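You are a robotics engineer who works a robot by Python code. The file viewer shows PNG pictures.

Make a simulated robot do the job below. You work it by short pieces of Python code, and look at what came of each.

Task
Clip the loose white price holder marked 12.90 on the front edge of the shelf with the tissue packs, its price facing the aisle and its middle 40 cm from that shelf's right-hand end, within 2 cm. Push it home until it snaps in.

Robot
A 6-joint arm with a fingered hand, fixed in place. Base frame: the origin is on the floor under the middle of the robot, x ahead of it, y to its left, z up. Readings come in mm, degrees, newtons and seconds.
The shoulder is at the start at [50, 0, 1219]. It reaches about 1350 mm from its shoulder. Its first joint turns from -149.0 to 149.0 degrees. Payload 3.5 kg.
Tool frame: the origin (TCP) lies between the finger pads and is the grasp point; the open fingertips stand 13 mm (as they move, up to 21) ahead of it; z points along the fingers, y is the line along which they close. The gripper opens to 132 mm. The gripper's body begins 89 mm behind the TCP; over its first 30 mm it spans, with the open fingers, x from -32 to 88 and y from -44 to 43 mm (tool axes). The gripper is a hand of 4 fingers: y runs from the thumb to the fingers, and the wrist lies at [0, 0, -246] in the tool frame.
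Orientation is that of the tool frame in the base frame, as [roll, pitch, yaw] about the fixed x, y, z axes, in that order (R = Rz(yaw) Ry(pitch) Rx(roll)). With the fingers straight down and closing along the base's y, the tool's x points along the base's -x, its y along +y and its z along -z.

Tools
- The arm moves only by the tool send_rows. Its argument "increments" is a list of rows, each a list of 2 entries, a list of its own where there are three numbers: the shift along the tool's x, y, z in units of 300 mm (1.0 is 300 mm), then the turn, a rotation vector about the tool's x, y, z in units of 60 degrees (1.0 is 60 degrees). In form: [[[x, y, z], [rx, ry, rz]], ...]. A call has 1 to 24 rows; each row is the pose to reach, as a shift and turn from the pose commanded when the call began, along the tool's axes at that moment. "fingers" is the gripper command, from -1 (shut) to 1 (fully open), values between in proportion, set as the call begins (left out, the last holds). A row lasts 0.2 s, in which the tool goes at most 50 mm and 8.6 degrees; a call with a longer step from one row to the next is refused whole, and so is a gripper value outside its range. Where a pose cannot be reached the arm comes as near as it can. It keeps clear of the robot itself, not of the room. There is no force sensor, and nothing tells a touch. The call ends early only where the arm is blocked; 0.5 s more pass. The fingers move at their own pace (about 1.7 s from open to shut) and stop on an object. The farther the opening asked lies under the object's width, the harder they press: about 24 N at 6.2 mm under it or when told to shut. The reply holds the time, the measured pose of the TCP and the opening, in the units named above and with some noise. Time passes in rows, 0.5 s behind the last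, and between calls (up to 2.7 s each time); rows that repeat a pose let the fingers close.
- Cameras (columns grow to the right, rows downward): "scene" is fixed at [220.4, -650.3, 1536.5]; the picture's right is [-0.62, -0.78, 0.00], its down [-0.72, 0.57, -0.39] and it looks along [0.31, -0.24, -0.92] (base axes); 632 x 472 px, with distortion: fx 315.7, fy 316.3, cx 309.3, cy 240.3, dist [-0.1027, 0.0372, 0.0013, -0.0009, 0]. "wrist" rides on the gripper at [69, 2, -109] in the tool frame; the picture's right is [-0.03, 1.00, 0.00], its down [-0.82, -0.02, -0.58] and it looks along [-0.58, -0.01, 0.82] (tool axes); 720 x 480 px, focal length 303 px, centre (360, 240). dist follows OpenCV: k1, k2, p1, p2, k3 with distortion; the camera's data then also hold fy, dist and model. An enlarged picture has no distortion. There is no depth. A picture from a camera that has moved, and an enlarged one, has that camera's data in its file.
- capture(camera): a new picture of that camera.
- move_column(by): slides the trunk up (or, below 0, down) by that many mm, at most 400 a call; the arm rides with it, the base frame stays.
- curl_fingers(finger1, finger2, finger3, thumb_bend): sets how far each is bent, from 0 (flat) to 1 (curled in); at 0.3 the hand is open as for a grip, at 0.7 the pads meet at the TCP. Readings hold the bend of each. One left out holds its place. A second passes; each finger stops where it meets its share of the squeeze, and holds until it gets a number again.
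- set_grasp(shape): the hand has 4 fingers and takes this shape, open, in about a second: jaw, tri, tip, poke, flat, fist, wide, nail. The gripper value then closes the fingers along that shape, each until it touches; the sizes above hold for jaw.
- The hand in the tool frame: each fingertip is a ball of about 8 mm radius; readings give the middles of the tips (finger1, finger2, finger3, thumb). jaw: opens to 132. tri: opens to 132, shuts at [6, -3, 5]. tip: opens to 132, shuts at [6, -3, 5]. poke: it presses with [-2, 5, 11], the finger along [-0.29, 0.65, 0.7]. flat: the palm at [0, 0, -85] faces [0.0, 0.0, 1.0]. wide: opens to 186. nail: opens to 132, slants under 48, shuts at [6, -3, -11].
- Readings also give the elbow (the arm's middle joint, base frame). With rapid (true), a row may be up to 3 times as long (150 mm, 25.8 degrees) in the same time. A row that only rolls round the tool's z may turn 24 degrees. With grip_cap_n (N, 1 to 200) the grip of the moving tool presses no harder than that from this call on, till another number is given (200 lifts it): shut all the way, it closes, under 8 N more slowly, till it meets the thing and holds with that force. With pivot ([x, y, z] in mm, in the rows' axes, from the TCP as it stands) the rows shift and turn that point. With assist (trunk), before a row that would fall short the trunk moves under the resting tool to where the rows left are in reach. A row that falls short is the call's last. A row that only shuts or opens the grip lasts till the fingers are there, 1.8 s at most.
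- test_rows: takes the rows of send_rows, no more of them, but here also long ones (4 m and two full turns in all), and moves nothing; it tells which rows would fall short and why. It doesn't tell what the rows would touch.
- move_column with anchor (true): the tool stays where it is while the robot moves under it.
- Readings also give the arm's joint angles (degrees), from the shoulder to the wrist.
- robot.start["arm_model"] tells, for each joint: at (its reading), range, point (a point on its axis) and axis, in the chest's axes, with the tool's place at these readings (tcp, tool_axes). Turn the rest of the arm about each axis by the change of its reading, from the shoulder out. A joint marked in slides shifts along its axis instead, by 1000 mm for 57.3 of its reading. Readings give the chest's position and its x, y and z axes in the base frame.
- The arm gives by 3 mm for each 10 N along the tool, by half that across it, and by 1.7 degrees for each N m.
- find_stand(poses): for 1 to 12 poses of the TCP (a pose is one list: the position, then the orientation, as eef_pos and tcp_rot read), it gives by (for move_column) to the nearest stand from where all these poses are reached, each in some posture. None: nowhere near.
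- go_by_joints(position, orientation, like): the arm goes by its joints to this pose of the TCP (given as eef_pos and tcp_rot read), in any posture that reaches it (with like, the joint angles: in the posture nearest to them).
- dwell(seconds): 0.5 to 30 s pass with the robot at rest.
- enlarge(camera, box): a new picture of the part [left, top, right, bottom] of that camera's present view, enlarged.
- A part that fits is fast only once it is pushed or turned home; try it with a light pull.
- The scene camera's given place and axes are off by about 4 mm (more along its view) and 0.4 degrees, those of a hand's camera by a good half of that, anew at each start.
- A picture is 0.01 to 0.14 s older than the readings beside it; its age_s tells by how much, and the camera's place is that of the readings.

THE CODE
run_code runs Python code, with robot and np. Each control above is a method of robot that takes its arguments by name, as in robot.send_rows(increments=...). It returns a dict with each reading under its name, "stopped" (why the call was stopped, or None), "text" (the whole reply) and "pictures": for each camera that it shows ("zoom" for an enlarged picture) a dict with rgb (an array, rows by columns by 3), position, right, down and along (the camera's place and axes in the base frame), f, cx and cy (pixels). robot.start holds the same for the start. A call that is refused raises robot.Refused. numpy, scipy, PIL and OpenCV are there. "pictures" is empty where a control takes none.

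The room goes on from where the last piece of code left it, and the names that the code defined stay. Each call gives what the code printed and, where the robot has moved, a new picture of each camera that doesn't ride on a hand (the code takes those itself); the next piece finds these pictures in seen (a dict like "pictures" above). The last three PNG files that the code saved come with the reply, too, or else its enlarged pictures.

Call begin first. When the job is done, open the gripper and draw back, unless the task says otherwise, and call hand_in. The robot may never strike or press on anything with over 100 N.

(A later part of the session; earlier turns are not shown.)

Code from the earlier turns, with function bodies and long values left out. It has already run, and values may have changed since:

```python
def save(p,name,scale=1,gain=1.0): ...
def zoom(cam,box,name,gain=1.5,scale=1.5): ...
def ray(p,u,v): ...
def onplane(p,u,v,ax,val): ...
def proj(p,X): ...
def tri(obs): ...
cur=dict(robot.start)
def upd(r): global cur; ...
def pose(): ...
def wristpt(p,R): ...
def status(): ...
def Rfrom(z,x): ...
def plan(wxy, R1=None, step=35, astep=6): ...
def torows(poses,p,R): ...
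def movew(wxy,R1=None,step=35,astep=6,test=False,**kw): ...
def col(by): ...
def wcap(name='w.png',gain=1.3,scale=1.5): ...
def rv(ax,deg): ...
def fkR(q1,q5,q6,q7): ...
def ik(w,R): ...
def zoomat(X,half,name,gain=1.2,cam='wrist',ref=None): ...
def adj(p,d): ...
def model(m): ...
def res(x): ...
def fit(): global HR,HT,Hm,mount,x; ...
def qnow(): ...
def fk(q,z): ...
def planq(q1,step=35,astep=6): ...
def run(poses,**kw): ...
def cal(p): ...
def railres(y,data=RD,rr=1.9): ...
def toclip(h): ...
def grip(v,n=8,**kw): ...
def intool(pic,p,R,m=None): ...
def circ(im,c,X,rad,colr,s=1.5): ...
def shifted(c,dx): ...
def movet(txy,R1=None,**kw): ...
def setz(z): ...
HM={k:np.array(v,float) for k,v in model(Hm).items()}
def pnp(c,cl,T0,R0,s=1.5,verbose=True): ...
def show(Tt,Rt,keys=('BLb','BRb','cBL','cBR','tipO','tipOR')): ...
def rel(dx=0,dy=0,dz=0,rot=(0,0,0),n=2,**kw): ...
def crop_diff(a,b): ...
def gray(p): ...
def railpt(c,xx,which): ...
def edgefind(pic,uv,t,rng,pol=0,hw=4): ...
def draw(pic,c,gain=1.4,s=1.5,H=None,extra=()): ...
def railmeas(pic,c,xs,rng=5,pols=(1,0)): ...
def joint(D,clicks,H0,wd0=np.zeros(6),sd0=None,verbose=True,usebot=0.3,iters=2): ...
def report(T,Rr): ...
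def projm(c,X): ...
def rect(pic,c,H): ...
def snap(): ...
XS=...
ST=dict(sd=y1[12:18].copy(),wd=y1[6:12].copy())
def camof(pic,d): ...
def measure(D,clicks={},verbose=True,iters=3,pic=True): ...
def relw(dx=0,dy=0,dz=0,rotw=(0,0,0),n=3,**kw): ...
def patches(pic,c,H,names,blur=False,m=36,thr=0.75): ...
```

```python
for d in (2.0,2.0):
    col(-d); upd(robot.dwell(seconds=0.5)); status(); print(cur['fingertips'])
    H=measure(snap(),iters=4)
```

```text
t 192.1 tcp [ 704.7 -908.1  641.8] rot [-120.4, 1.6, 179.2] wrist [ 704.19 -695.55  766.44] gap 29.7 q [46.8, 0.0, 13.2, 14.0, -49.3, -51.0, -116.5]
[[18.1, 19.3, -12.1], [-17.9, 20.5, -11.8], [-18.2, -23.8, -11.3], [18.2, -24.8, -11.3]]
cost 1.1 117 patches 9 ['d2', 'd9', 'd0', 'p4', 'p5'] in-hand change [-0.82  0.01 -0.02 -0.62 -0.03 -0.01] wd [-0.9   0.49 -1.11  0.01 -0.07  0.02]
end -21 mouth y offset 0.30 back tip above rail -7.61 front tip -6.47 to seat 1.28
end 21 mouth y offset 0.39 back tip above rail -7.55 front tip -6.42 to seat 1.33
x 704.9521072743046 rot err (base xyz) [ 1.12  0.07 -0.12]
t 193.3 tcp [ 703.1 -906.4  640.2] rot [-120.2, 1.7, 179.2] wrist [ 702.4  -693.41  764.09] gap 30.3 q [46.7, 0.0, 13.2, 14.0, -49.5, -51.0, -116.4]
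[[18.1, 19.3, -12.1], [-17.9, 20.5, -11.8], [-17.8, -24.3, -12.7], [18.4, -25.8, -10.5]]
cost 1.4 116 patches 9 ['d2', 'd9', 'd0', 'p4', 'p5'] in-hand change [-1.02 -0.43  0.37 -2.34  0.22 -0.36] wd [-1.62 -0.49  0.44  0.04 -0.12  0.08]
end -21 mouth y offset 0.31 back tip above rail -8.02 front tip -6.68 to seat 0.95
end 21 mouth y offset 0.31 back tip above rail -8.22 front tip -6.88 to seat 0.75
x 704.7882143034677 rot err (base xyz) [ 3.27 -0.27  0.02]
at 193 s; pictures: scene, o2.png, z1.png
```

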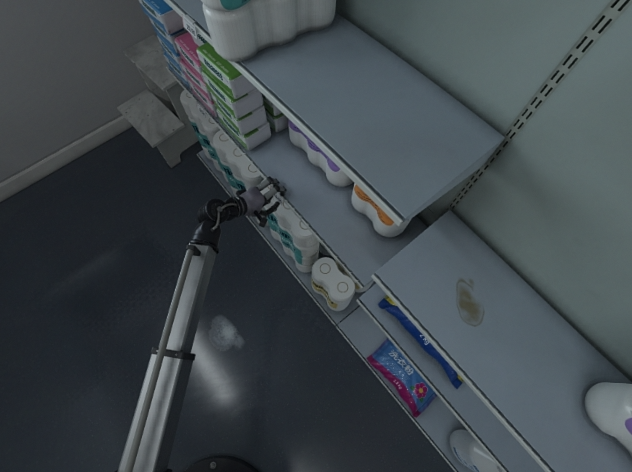

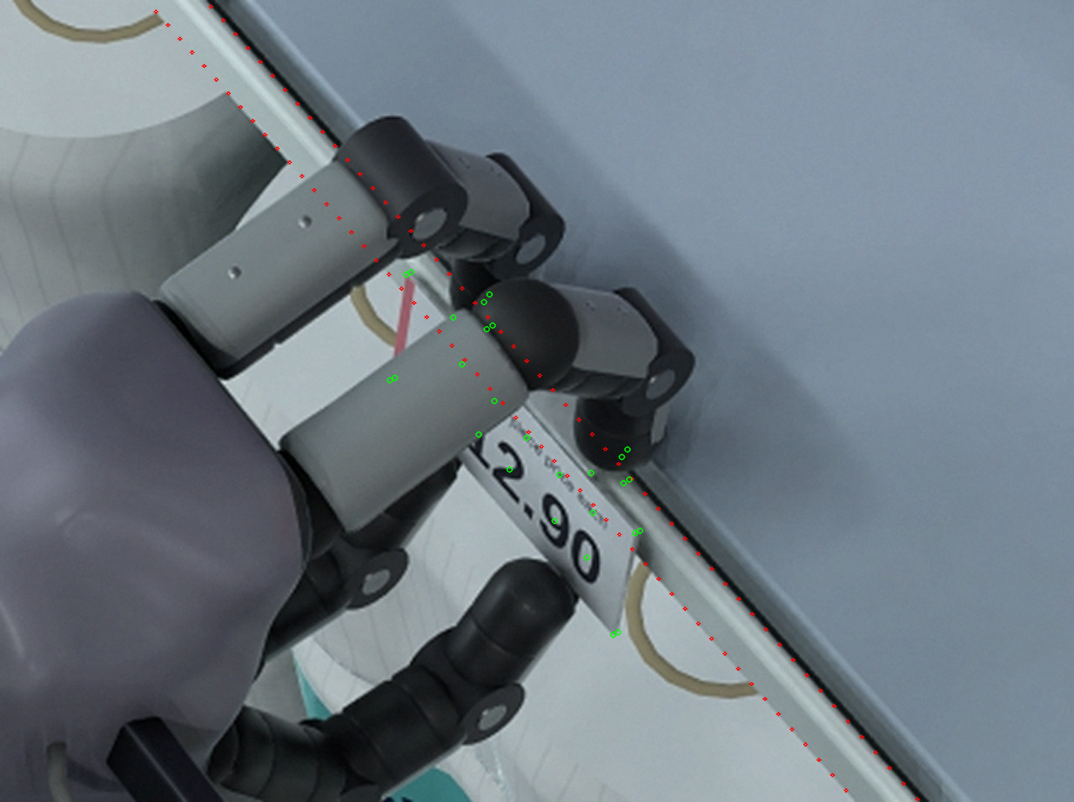

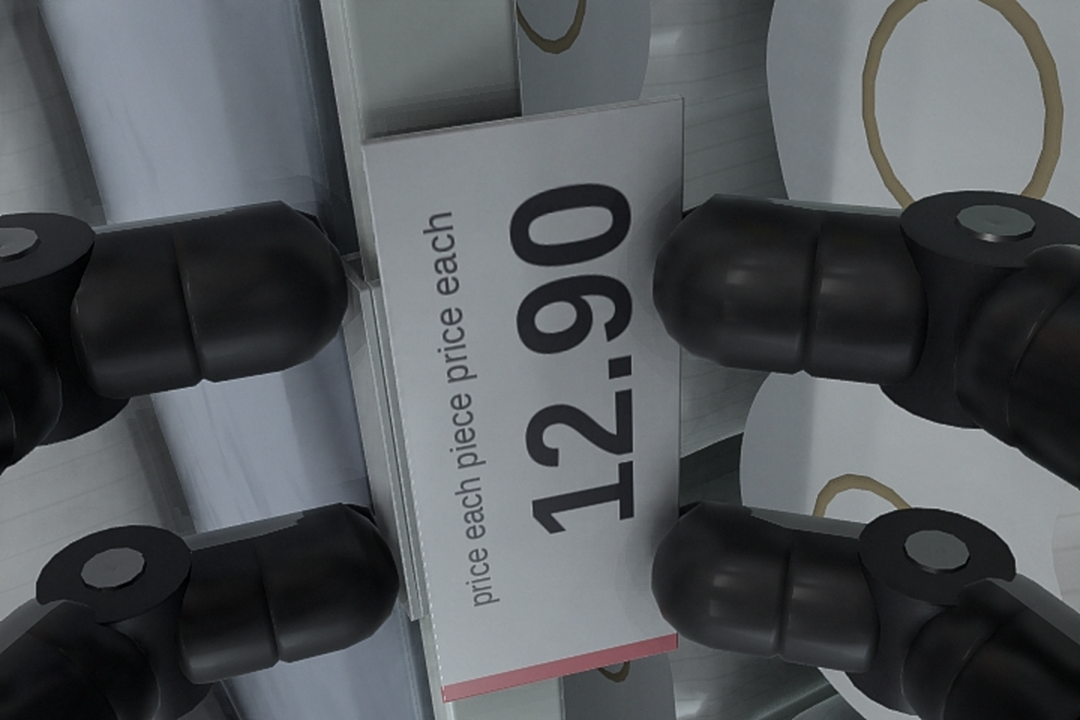

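```python
col(4.5); upd(robot.dwell(seconds=0.5)); status()
H=measure(snap(),iters=4,pic=False)
grip(-0.32,n=10); status()
H=measure(snap(),iters=4)
```

```text
t 194.4 tcp [ 704.5 -906.7  642. ] rot [-120.3, 1.8, 179.0] wrist [ 704.31 -693.92  766.25] gap 30.0 q [46.7, 0.0, 13.2, 14.0, -49.5, -50.9, -116.3]
cost 1.0 116 patches 9 ['d2', 'd9', 'd0', 'p4', 'p5'] in-hand change [ 1.09  0.1  -0.07  0.76  0.08  0.19] wd [-0.79 -0.23  0.23  0.05 -0.07 -0.  ]
end -21 mouth y offset 0.18 back tip above rail -7.69 front tip -6.40 to seat 1.26
end 21 mouth y offset 0.08 back tip above rail -7.85 front tip -6.56 to seat 1.10
x 704.3758832499838 rot err (base xyz) [ 2.65 -0.21  0.14]
t 197.4 tcp [ 704.5 -909.8  639.6] rot [-120.4, 1.9, 179.1] wrist [ 703.7  -697.24  764.22] gap 43.9 q [46.8, 0.0, 13.2, 14.0, -49.3, -51.0, -116.4]
cost 1.0 115 patches 9 ['d2', 'd9', 'd0', 'p4', 'p5'] in-hand change [ 0.42  0.47 -0.55  3.66 -0.17  0.21] wd [-0.47  0.02 -0.35  0.02 -0.04  0.  ]
end -21 mouth y offset -0.27 back tip above rail -8.83 front tip -7.89 to seat -0.05
end 21 mouth y offset -0.26 back tip above rail -8.86 front tip -7.91 to seat -0.07
x 705.1246337857419 rot err (base xyz) [-0.87 -0.04 -0.03]
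at 197 s; pictures: scene, o2.png, z1.png
```

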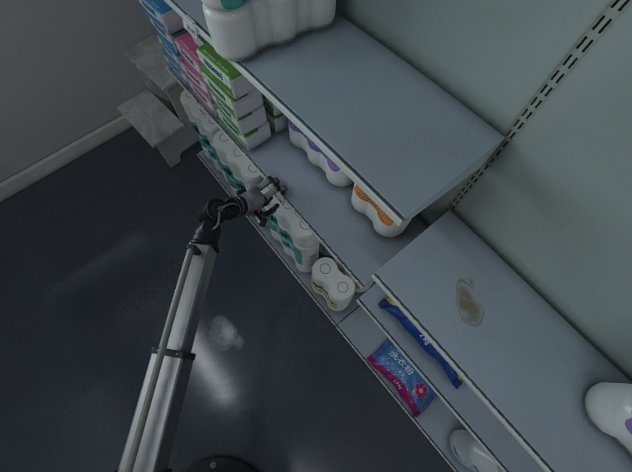

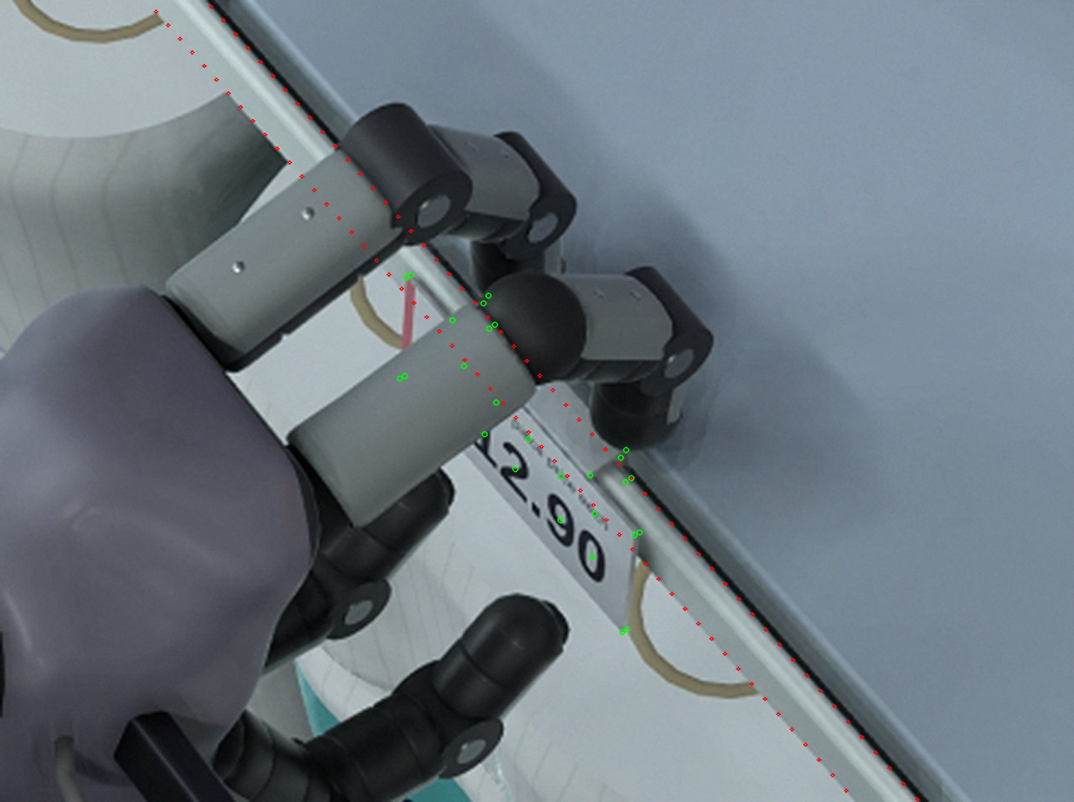

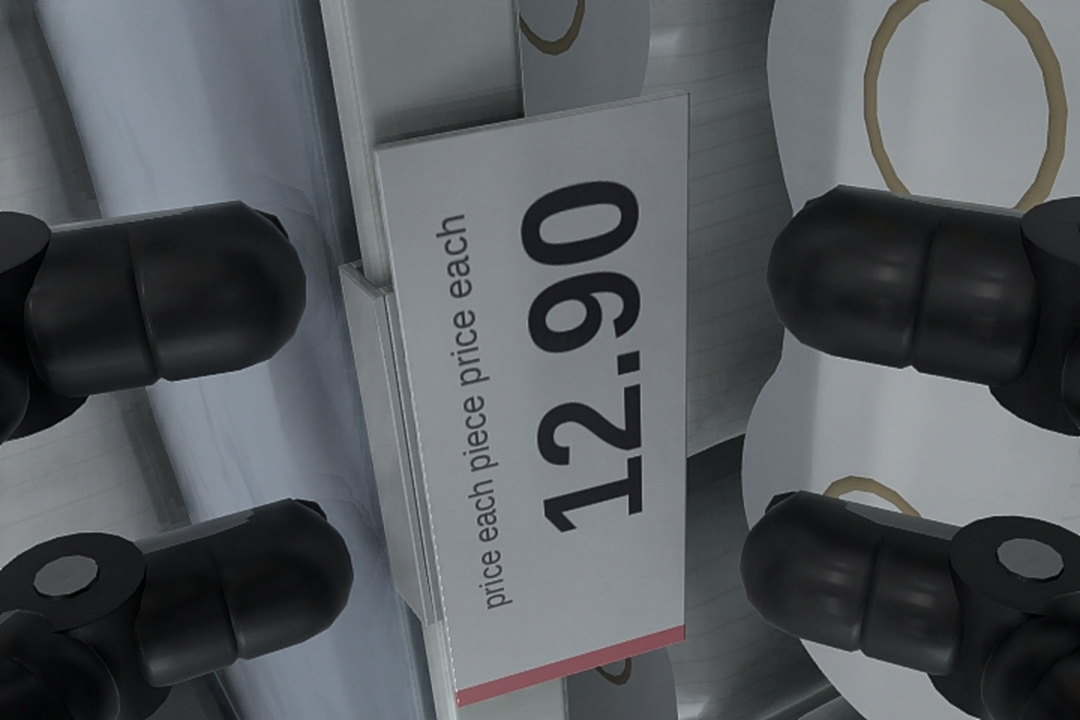

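```python
D=snap(); H=measure(D,iters=3,pic=False); cw=adj(D['wh'],mount+ST['wd']/0.7)
p,R=pose()
o,d1=ray(cw,219/1.5,288/1.5); _,d2=ray(cw,279/1.5,575/1.5)
ab=np.linalg.lstsq(np.column_stack([d1,-d2]),36*R[:,0],rcond=None)[0]; B1=o+ab[0]*d1; B2=o+ab[1]*d2
print('balls',B1,B2,'by readings',p+R@[18,-30.7,-11],p+R@[-18,-30.7,-11])
for k in('cBL','cBR','cFL','cFR','BL'): print(k,H[0]+H[1]@HM[k])
print('lower ball',p+R@[18,30.7,-11])
```

```text
cost 0.9 115 patches 9 ['d2', 'd9', 'd0', 'p4', 'p5'] in-hand change [ 0.   -0.    0.01  0.    0.01 -0.  ] wd [-0.48  0.04 -0.37  0.03 -0.04  0.01]
end -21 mouth y offset -0.27 back tip above rail -8.83 front tip -7.89 to seat -0.05
end 21 mouth y offset -0.25 back tip above rail -8.86 front tip -7.92 to seat -0.07
x 705.1191170504178 rot err (base xyz) [-0.86 -0.04 -0.03]
balls [ 683.36 -913.65  671.73] [ 719.34 -914.16  672.65] by readings [ 685.35 -915.55  671.03] [ 721.33 -916.11  672.22]
cBL [ 726.15 -912.53  660.07]
cBR [ 684.08 -912.51  660.04]
cFL [ 726.16 -904.32  659.89]
cFR [ 684.08 -904.3   659.86]
BL [ 740.15 -897.95  628.58]
lower ball [ 687.6  -884.51  618.1 ]
at 197 s; pictures: 315_zoom.png, 316_zoom.png, 317_zoom.png
```

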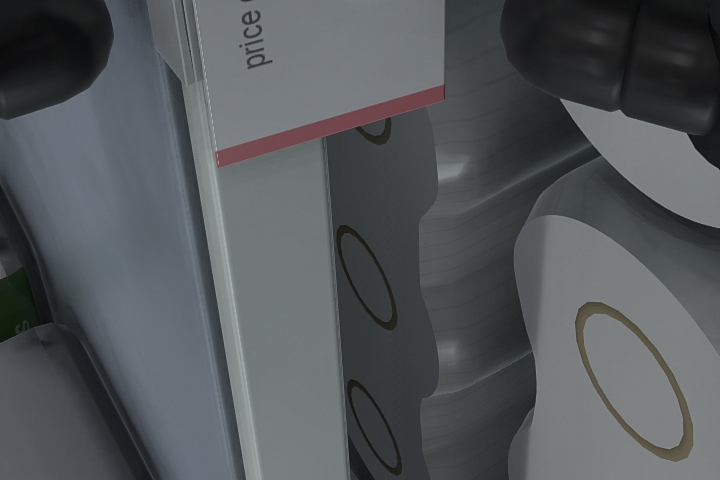

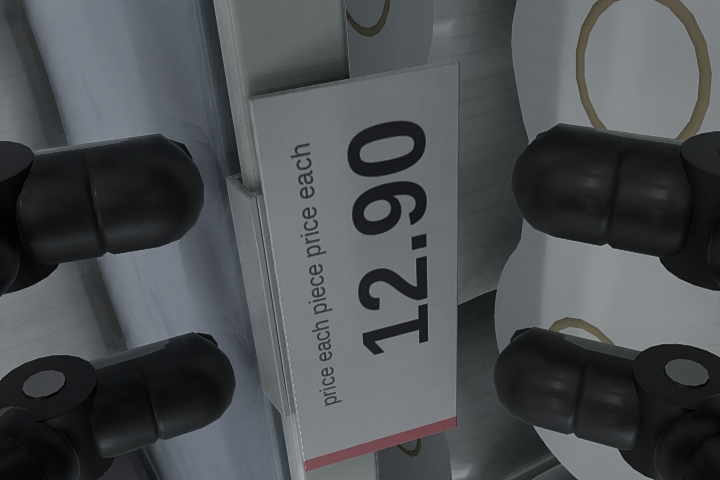

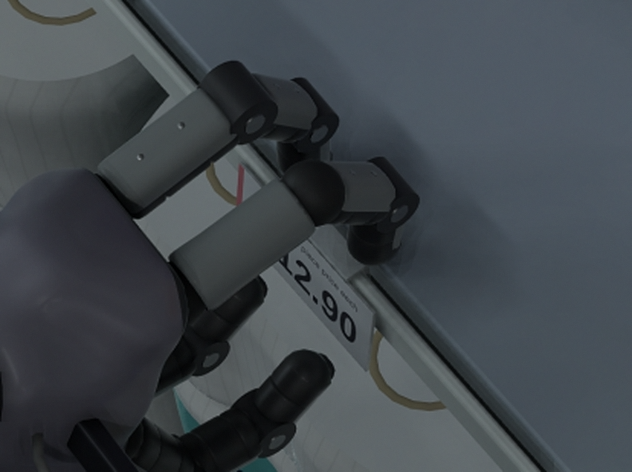

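```python
col(4); relw(dy=45,n=6); status()
a=np.radians(12); Rp=Rfrom([0,-np.cos(a),-np.sin(a)],[-1,0,0])
ballT=np.array([0,-30.7,-11.])
tgt=np.array([706.0,-908.8,675.0])-Rp@ballT; print(tgt,ik(wristpt(tgt,Rp),Rp))
movet(tgt+[0,45,0],Rp,step=15); status()
setz(tgt[2]); status()
movet(tgt,Rp,step=8); status()
def balls_overlay():
    p,R=pose(); D=snap(); return D
D=snap(); save(D['wh'],'z1.png',1.5,1.3); save(D['s'],'z2.png',1.7,1.7)
```

```text
t 199.7 tcp [ 704.4 -863.1  645.1] rot [-120.7, 1.8, 179.1] wrist [ 703.78 -651.2   770.84] gap 43.9 q [44.8, 0.0, 12.3, 13.1, -50.1, -52.5, -114.9]
[ 706.   -913.18  642.68] [array([  45.63,  940.27,  -73.09,  -45.63, -102.  ]), array([ 45.63, 940.27, 106.91,  45.63,  78.  ])]
t 201.5 tcp [ 707.1 -868.6  718.9] rot [-102.0, -0.2, 179.9] wrist [ 707.7  -627.59  770.13] gap 43.9 q [43.7, 0.0, 11.9, 12.7, -73.6, -47.7, -101.5]
t 202.9 tcp [ 706.4 -870.2  643.3] rot [-102.0, -0.2, 179.9] wrist [ 707.   -629.19  694.53] gap 43.9 q [43.7, 0.0, 11.9, 12.7, -73.6, -47.7, -101.5]
t 204.5 tcp [ 707.3 -913.6  643.2] rot [-102.1, -0.2, 179.9] wrist [ 707.9  -672.67  694.85] gap 43.9 q [45.6, 0.0, 12.8, 13.5, -73.1, -45.9, -102.2]
at 204 s; pictures: scene, z1.png, z2.png
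```

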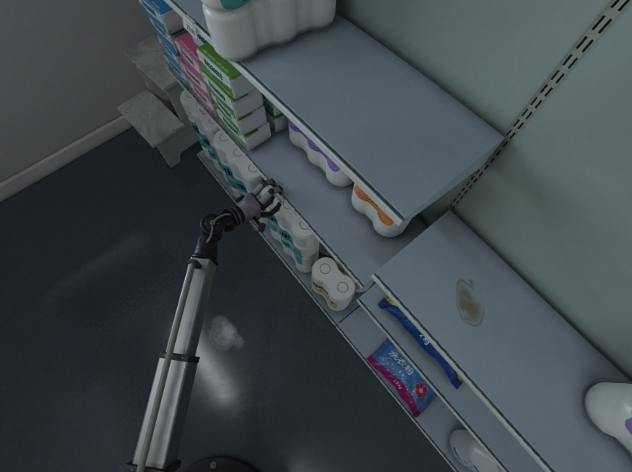

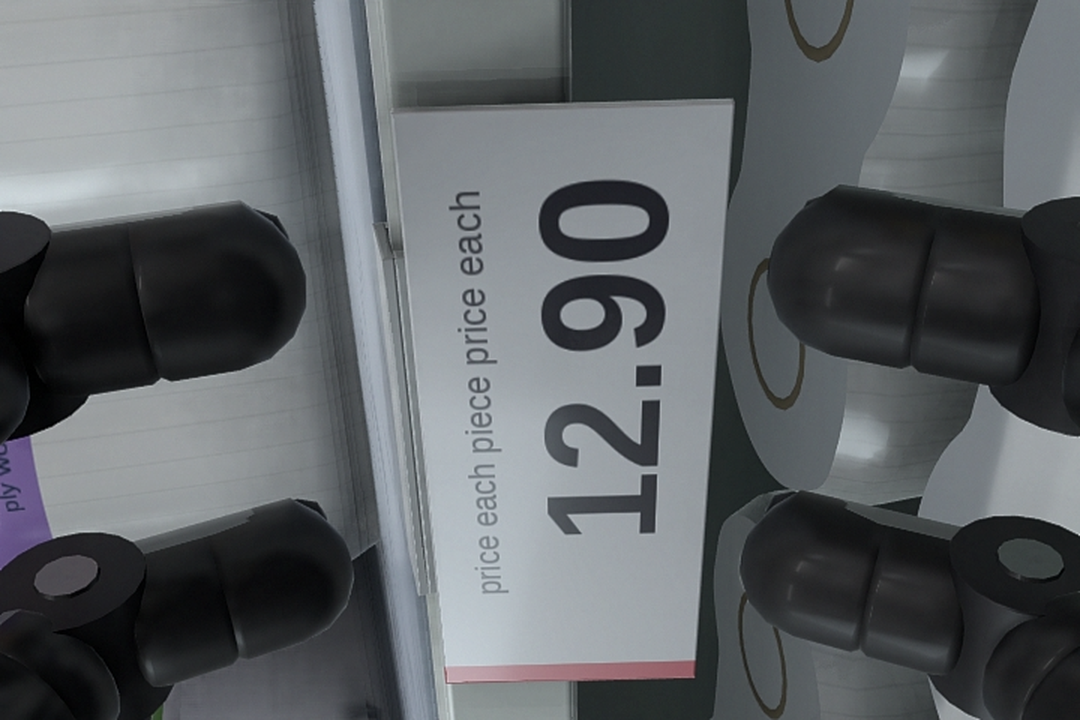

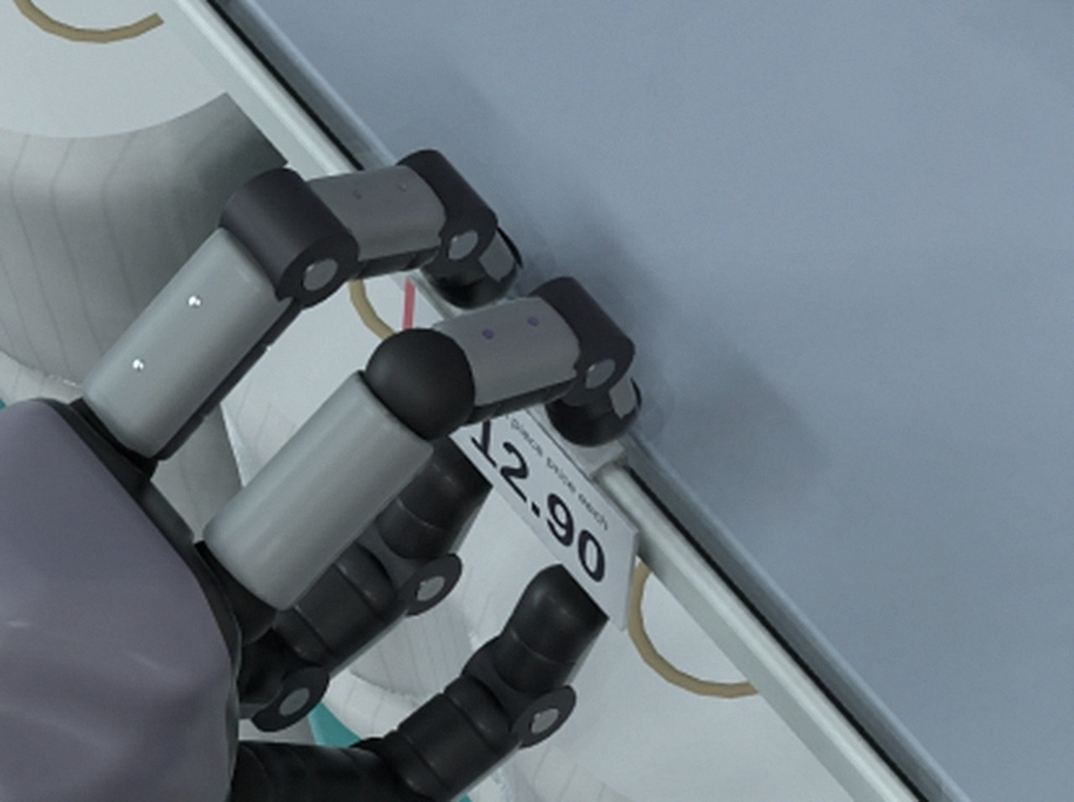

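```python
def reinit(D,clicks):
    c=adj(D['wh'],mount); T,Rr=pnp(c,clicks,ST['H'][0],ST['H'][1]); cp,cR=camof(D['wa'],mount); ST['Hc']=(cR.T@(T-cp),cR.T@Rr); ST['wd']=np.zeros(6)
reinit(D,dict(TR=(398,113),BR=(735,100),BL=(695,677),TL=(447,683),cFR=(381,258)))
H=measure(D,iters=4); cw=adj(D['wh'],mount+ST['wd']/0.7); p,R=pose()
o,d1=ray(cw,219/1.5,288/1.5); _,d2=ray(cw,279/1.5,575/1.5)
ab=np.linalg.lstsq(np.column_stack([d1,-d2]),36*R[:,0],rcond=None)[0]; B1=o+ab[0]*d1; B2=o+ab[1]*d2
print('balls',B1,B2,'by readings',p+R@[18,-30.7,-11],p+R@[-18,-30.7,-11])
```

```text
pnp rms 2.0821637258413612 sd [0.14 0.26 0.07 0.38 0.23 0.08]
cost 1.3 113 patches 9 ['d2', 'd9', 'd0', 'p4', 'p5'] in-hand change [-0.28 -0.08  0.15 -0.68 -0.27  0.07] wd [-0.35 -0.01 -0.32  0.   -0.07  0.07]
end -21 mouth y offset -0.26 back tip above rail -8.85 front tip -7.90 to seat -0.06
end 21 mouth y offset -0.28 back tip above rail -8.87 front tip -7.91 to seat -0.08
x 705.0376970895968 rot err (base xyz) [-0.79 -0.02  0.02]
balls [ 686.57 -907.12  675.42] [ 722.57 -907.21  675.02] by readings [ 689.42 -909.25  675.59] [ 725.42 -909.31  675.46]
at 204 s; pictures: o2.png, z1.png
```

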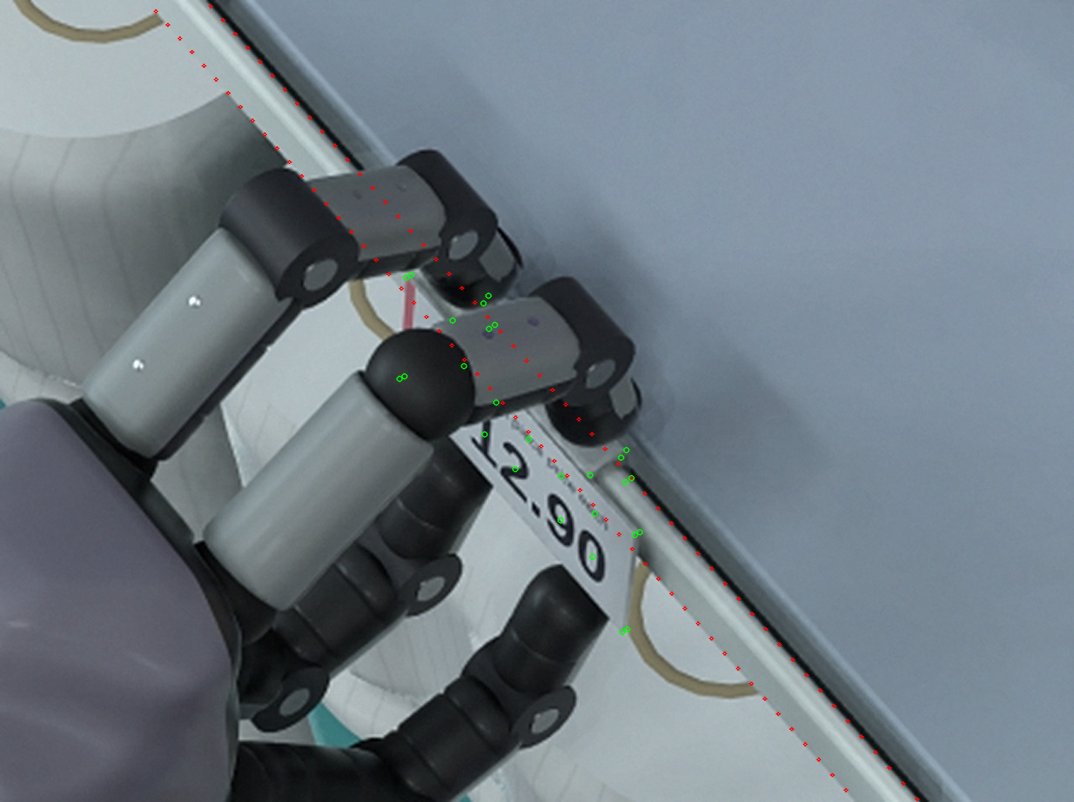

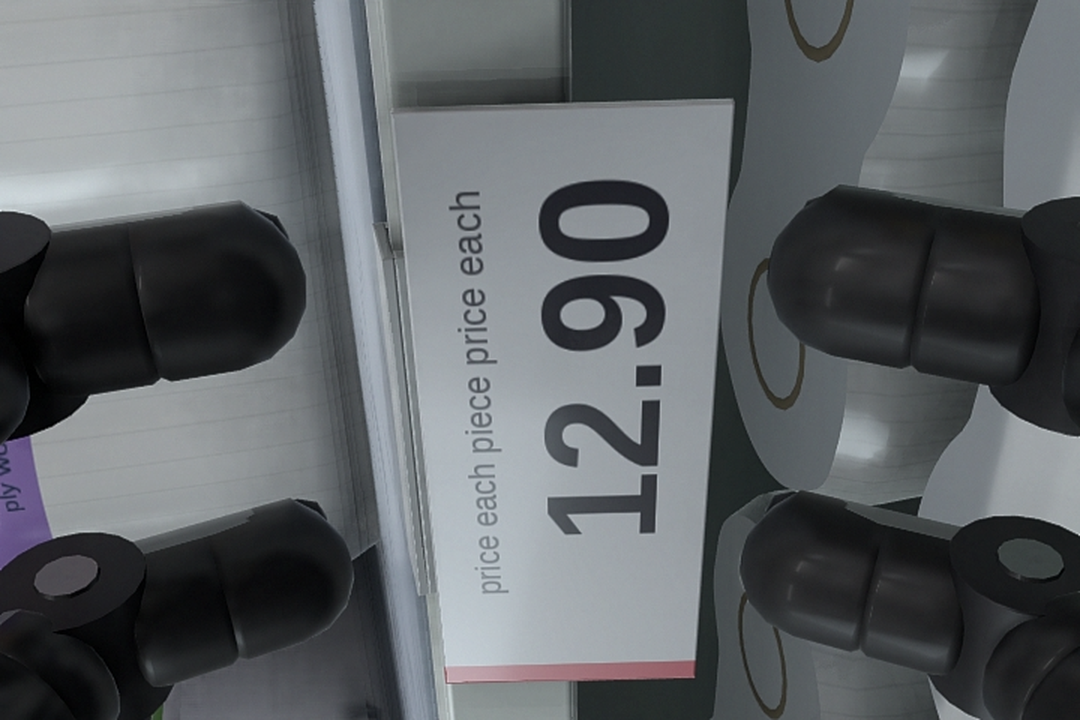

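```python
def mw(pic=False,verbose=True):
    D=snap(); cp,cR=camof(D['wa'],mount); Hh_=ST['H']; ST['Hc']=(cR.T@(Hh_[0]-cp),cR.T@Hh_[1]); ST['wd']=np.zeros(6)
    H=measure(D,iters=5,pic=pic,verbose=verbose); return D,H
grip(-0.32,n=2,grip_cap_n=40); print(cur['finger_gap'])
for d in (6.5,2.5,2.5):
    col(-d); upd(robot.dwell(seconds=0.5)); status(); print(cur['fingertips'])
    D,H=mw(pic=True)
```

```text
43.9
t 206.1 tcp [ 706.1 -912.5  636.6] rot [-102.0, -0.2, 179.9] wrist [ 706.7  -671.49  687.83] gap 43.9 q [45.6, 0.0, 12.8, 13.5, -73.1, -45.9, -102.2]
[[17.9, 29.8, -11.3], [-18.1, 30.4, -10.8], [-17.9, -29.8, -10.1], [17.6, -30.0, -10.9]]
cost 8.9 111 patches 9 ['d2', 'd9', 'd0', 'p4', 'p5'] in-hand change [ 0.76 -0.01  1.25  0.7  -0.02  0.08] wd [-0.63  0.28 -1.02  0.03  0.14 -0.29]
end -21 mouth y offset -0.32 back tip above rail -9.33 front tip -8.45 to seat -0.58
end 21 mouth y offset -0.36 back tip above rail -9.05 front tip -8.17 to seat -0.30
x 705.4423271610613 rot err (base xyz) [-1.54  0.38  0.06]
t 207.2 tcp [ 705.8 -913.6  634. ] rot [-102.1, -0.2, 179.9] wrist [ 706.4  -672.67  685.65] gap 43.7 q [45.6, 0.0, 12.8, 13.5, -73.0, -45.9, -102.3]
[[17.9, 29.8, -11.3], [-18.1, 30.4, -10.8], [-18.2, -31.1, -10.7], [17.9, -31.1, -11.4]]
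cost 1.6 95 patches 9 ['d2', 'd9', 'd0', 'p4', 'p5'] in-hand change [-0.05  0.19  0.18 -1.55  0.03 -0.38] wd [ 0.39 -0.28  0.05 -0.09  0.01  0.02]
end -21 mouth y offset -0.16 back tip above rail -9.76 front tip -8.73 to seat -0.93
end 21 mouth y offset -0.23 back tip above rail -9.79 front tip -8.75 to seat -0.96
x 705.6563885159028 rot err (base xyz) [ 0.03 -0.03  0.09]
t 208.5 tcp [ 707.  -912.6  633.4] rot [-102.1, -0.2, 179.9] wrist [ 707.6  -671.67  685.05] gap 44.2 q [45.6, 0.0, 12.8, 13.5, -72.9, -45.9, -102.5]
[[18.2, 23.9, -11.8], [-17.6, 23.9, -11.6], [-18.2, -31.1, -10.7], [17.9, -31.2, -10.2]]
cost 2.3 100 patches 9 ['d2', 'd9', 'd0', 'p4', 'p5'] in-hand change [-0.86 -0.69 -2.27 -0.05  0.22  0.1 ] wd [ 0.63 -0.7   1.29 -0.07  0.03  0.01]
end -21 mouth y offset 0.02 back tip above rail -9.66 front tip -8.62 to seat -0.83
end 21 mouth y offset -0.28 back tip above rail -9.65 front tip -8.61 to seat -0.81
x 704.0749700819191 rot err (base xyz) [0.11 0.02 0.4 ]
at 208 s; pictures: scene, o2.png, z1.png
```

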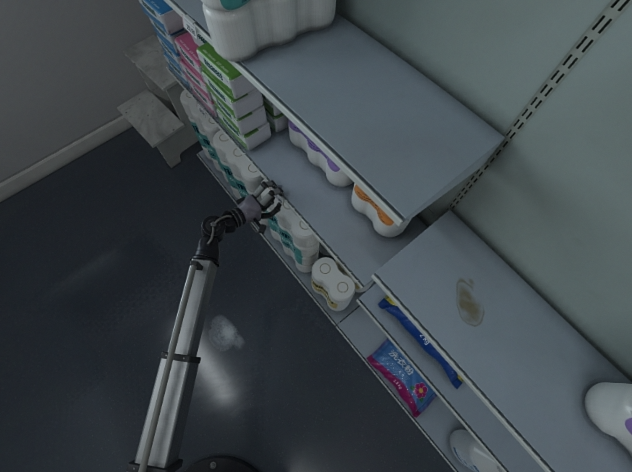

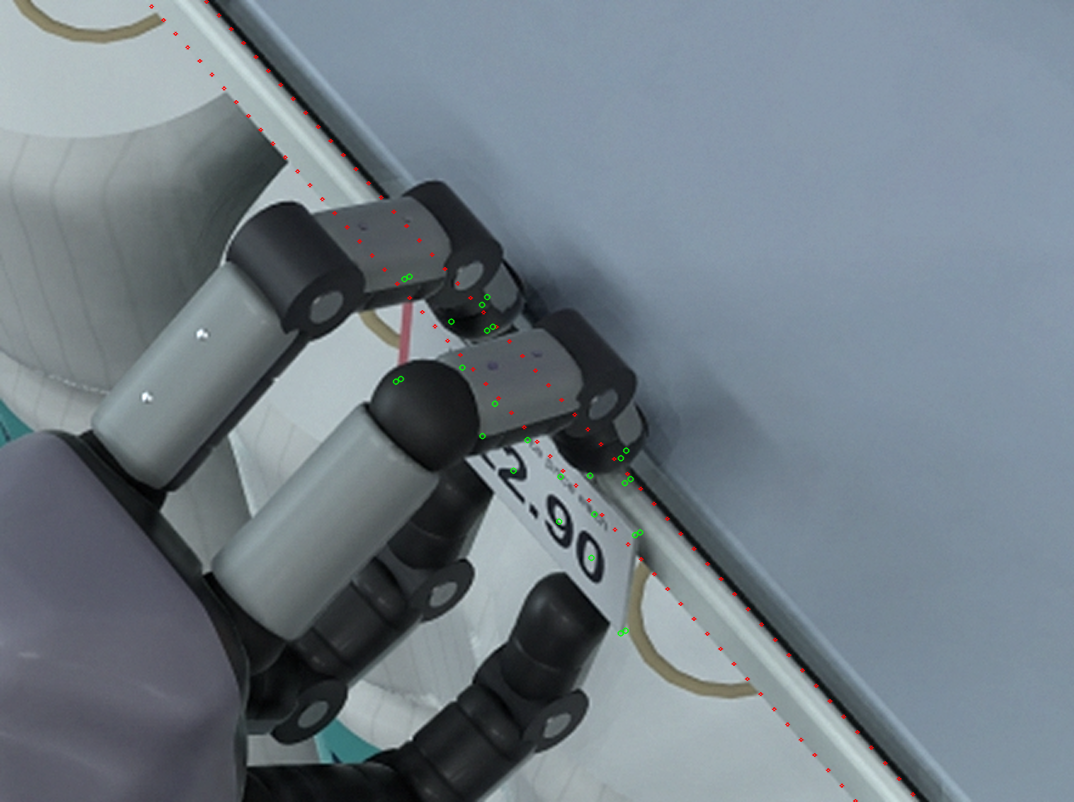

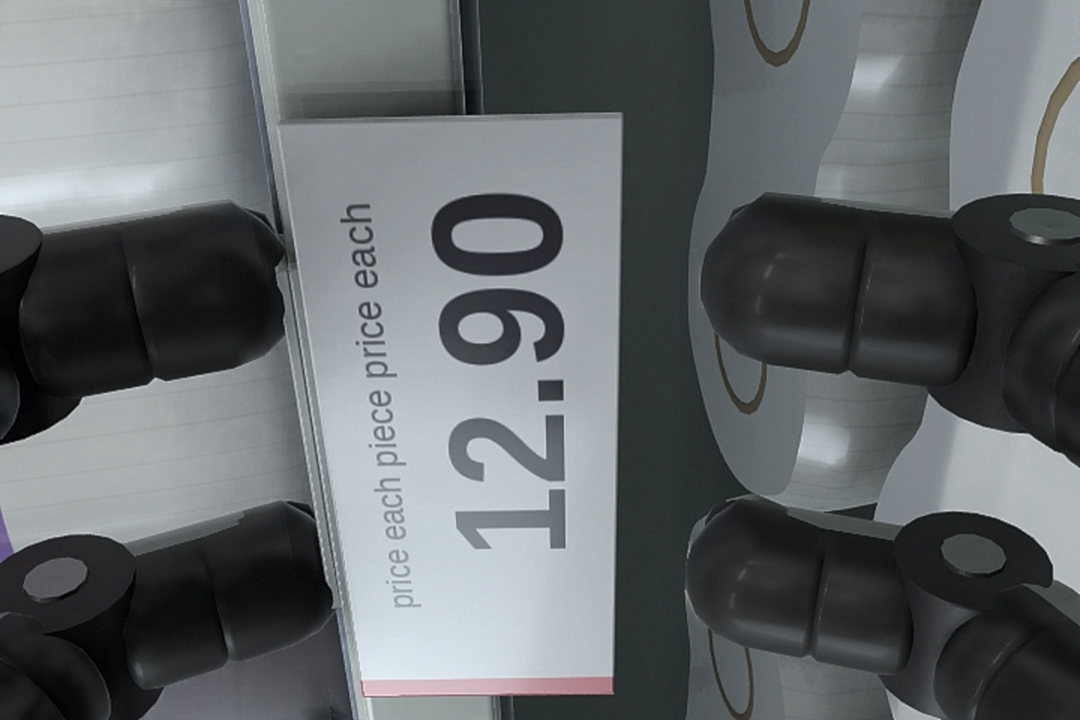

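```python
XS['wc']=np.arange(752,880,6)
col(-2.5); upd(robot.dwell(seconds=1.0)); status(); print(cur['fingertips'])
D,H=mw(); save(D['wh'],'z2.png',1.5,1.3)
col(8); upd(robot.dwell(seconds=1.0)); status(); print(cur['fingertips'])
D,H=mw(pic=True)
```

```text
t 210.3 tcp [ 707.  -911.4  631.4] rot [-101.8, -0.2, -179.9] wrist [ 706.75 -670.21  681.79] gap 44.8 q [45.6, 0.0, 12.8, 13.5, -73.4, -45.7, -102.0]
[[18.0, 26.6, -12.7], [-17.5, 26.8, -10.9], [-18.2, -34.2, -11.4], [17.6, -34.2, -10.7]]
cost 1.5 98 patches 9 ['d2', 'd9', 'd0', 'p4', 'p5'] in-hand change [-0.82  3.52  0.94  0.02 -0.15 -0.11] wd [ 0.69 -1.19  0.65  0.05  0.02  0.05]
end -21 mouth y offset -0.12 back tip above rail -9.50 front tip -8.45 to seat -0.66
end 21 mouth y offset -0.25 back tip above rail -9.55 front tip -8.51 to seat -0.72
x 706.786889961319 rot err (base xyz) [ 0.13 -0.08  0.18]
t 212.3 tcp [ 706.  -911.1  637.2] rot [-102.0, -0.2, 179.9] wrist [ 706.6  -670.09  688.43] gap 46.9 q [45.6, 0.0, 12.8, 13.5, -73.2, -45.8, -102.0]
[[17.7, 30.3, -11.3], [-18.0, 30.6, -10.2], [-18.2, -31.1, -10.8], [17.8, -30.7, -10.7]]
cost 8.5 111 patches 9 ['d2', 'd9', 'd0', 'p4', 'p5'] in-hand change [ 0.87  0.24 -1.07  4.34 -0.16  0.13] wd [-1.05 -0.69  0.23  0.05  0.12 -0.26]
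end -21 mouth y offset -0.33 back tip above rail -9.09 front tip -8.48 to seat -0.49
end 21 mouth y offset -0.37 back tip above rail -8.83 front tip -8.21 to seat -0.23
x 705.9327089154679 rot err (base xyz) [-4.25  0.36  0.07]
at 212 s; pictures: scene, z2.png, o2.png, z1.png
```

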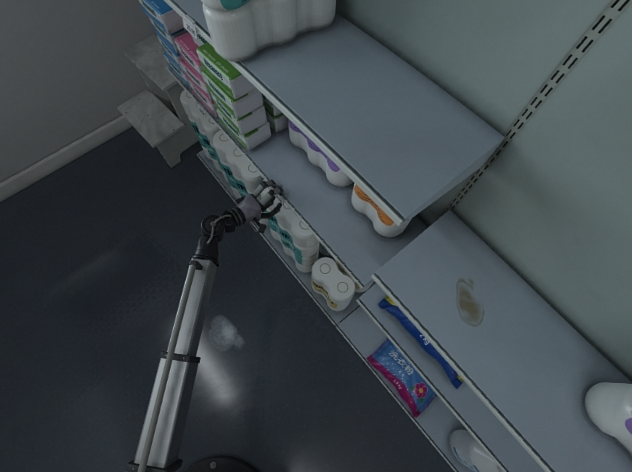

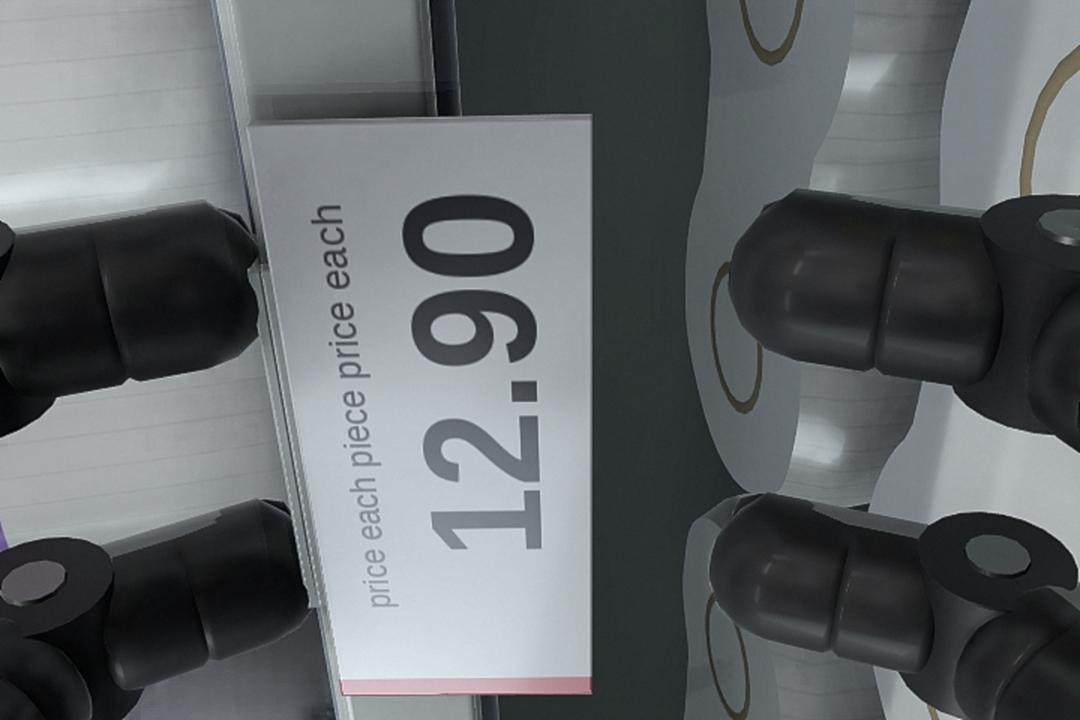

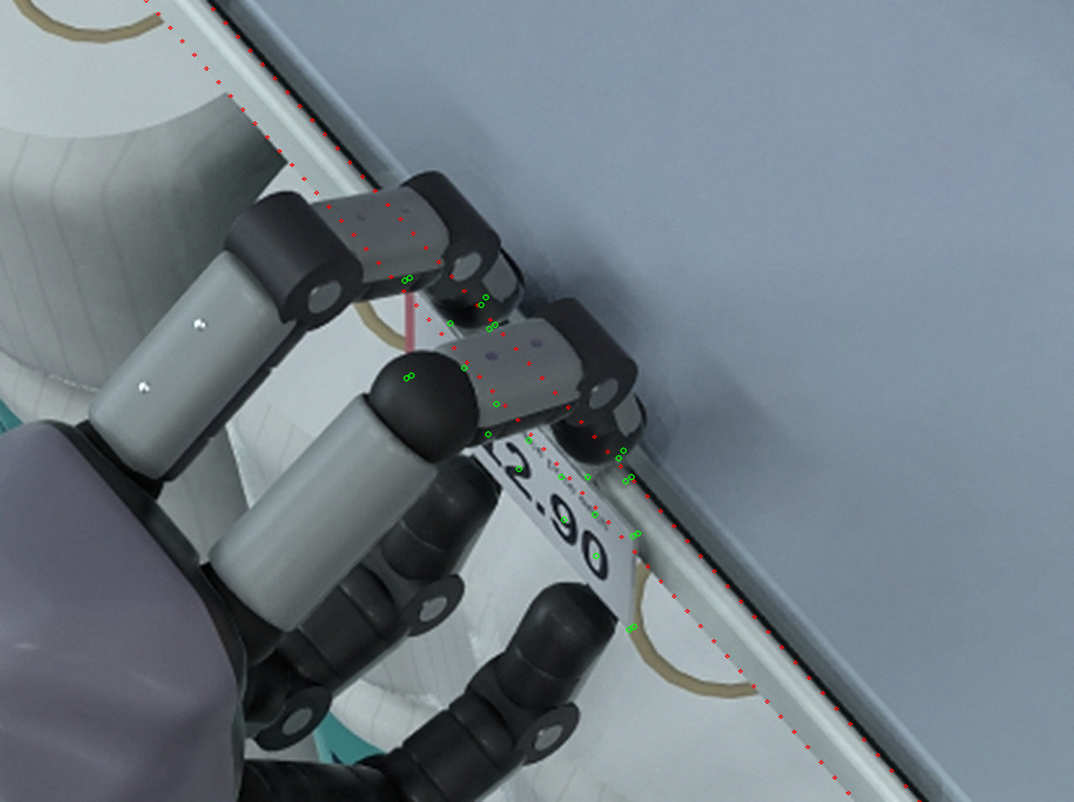

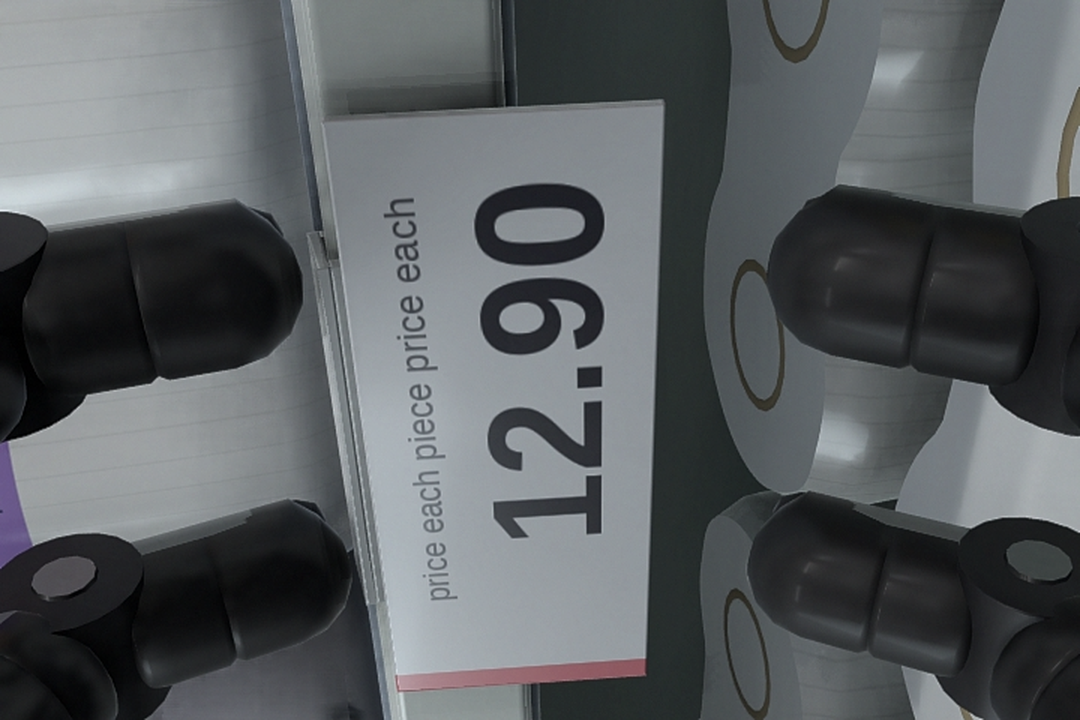

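```python
col(4); upd(robot.dwell(seconds=1.0)); status()
XS['wa']=np.arange(590,660,4)
D,H=mw()
relw(dy=70,n=8); col(60); status()
r=upd(robot.set_grasp(shape='poke')); upd(robot.dwell(seconds=1.0)); print(cur['text'])
Wq=wcap('w.png',1.5)
zS=zoomat(pose()[0],45,'z3.png',1.8,cam='scene')
```

```text
t 214.1 tcp [ 706.4 -911.6  640. ] rot [-102.1, -0.2, 179.9] wrist [ 707.   -670.67  691.65] gap 46.9 q [45.6, 0.0, 12.8, 13.5, -73.0, -45.8, -102.1]
cost 0.9 108 patches 9 ['d2', 'd9', 'd0', 'p4', 'p5'] in-hand change [ 0.36 -0.17 -1.26 -0.03  0.11 -0.34] wd [-0.66 -0.57  0.53  0.   -0.05  0.04]
end -21 mouth y offset -0.22 back tip above rail -8.54 front tip -7.92 to seat 0.06
end 21 mouth y offset -0.29 back tip above rail -8.57 front tip -7.95 to seat 0.03
x 704.8731594158696 rot err (base xyz) [-4.24 -0.05  0.1 ]
t 217.3 tcp [ 706.1 -841.5  701.5] rot [-101.9, -0.2, 179.9] wrist [ 706.7  -600.4   752.31] gap 46.9 q [42.4, 0.0, 11.4, 12.1, -74.0, -48.8, -100.8]
t: 219.9
eef_pos: [706.2, -841.4, 701.6]
tcp_rot: [-101.9, -0.2, 179.9]
finger_gap: 0.0
shape: poke
bend: [0.81, 0.81, 0.81, 0.31]
fingertips: [[18.8, 11.3, -33.3], [-17.7, 10.6, -33.3], [-18.3, -11.0, -33.1], [1.4, 0.5, 5.1]]
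joint angles: [42.4, 0.0, 11.4, 12.1, -74.1, -48.8, -100.7]
elbow: [631.4, -531.7, 754.2]
trunk travel left (down, up): [-417.0, 553.0]
chest position: [0.8, 0.8, 751.7]
chest axes: [[1.0, 0.0, 0.0], [0.0, 1.0, 0.0], [0.0, 0.0, 1.0]]
at 220 s; pictures: scene, w.png, z3.png
```

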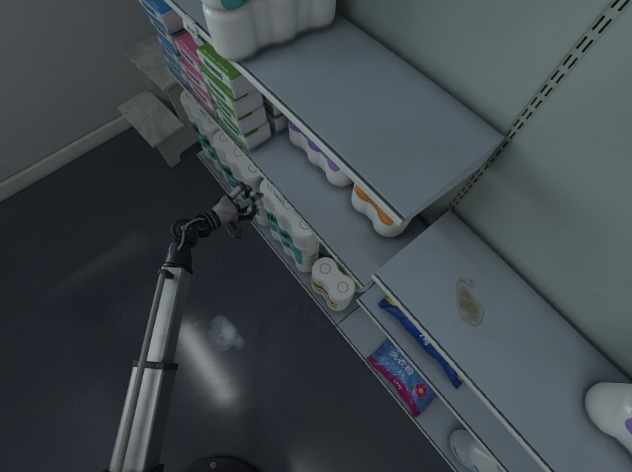

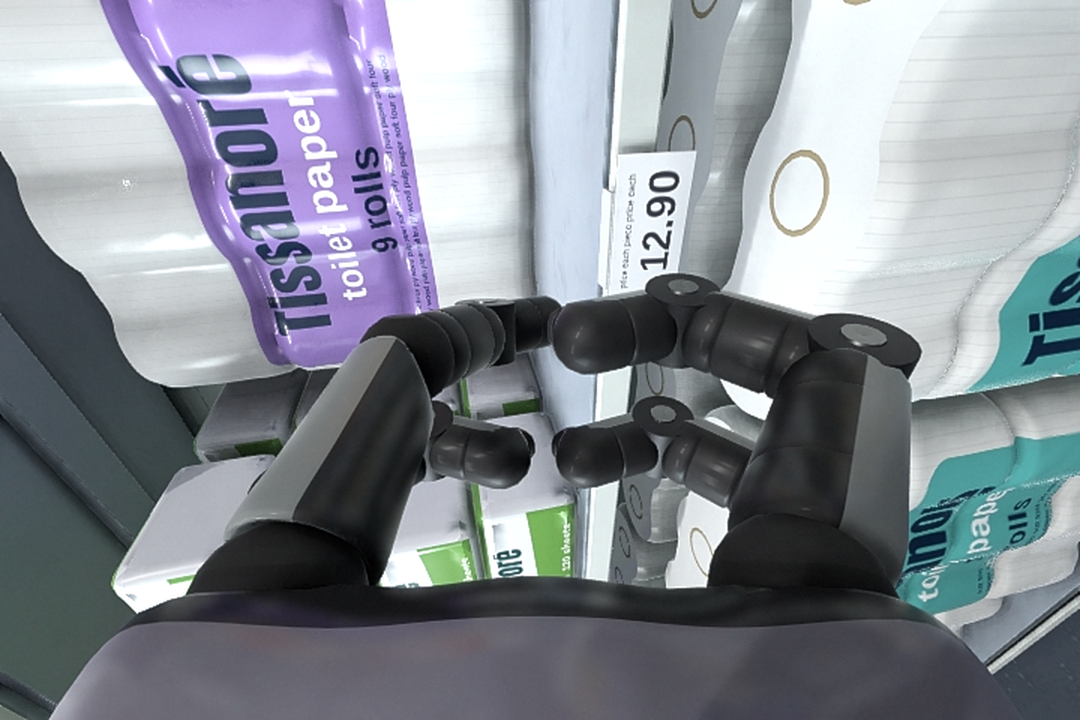

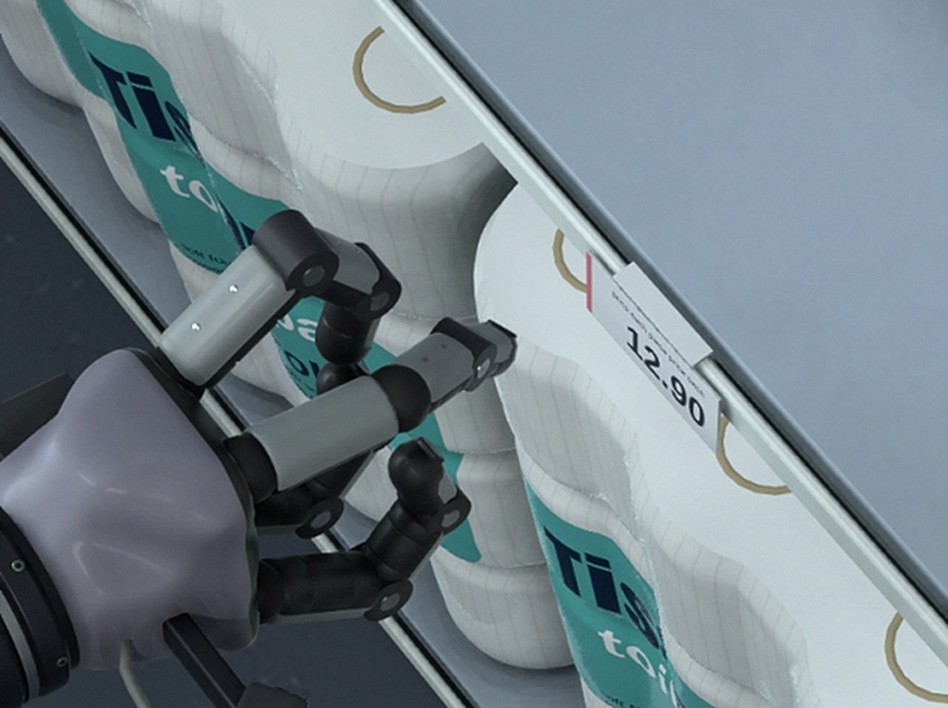

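```python
r=movew([990,-565],Rp); status()
r=robot.capture(camera='wrist')['pictures']['wrist']; save(r,'w.png',1.5,1.3)
zM=zoomat([1190,-903,645],60,'z1.png',1.4)
```

```text
t 222.2 tcp [ 991.1 -806.4  701.2] rot [-101.9, 0.3, -179.8] wrist [ 989.99 -565.3   752.01] gap 0.0 q [31.0, 0.0, 17.3, 18.0, -76.2, -59.5, -96.9]
at 222 s; pictures: scene, w.png, z1.png
```

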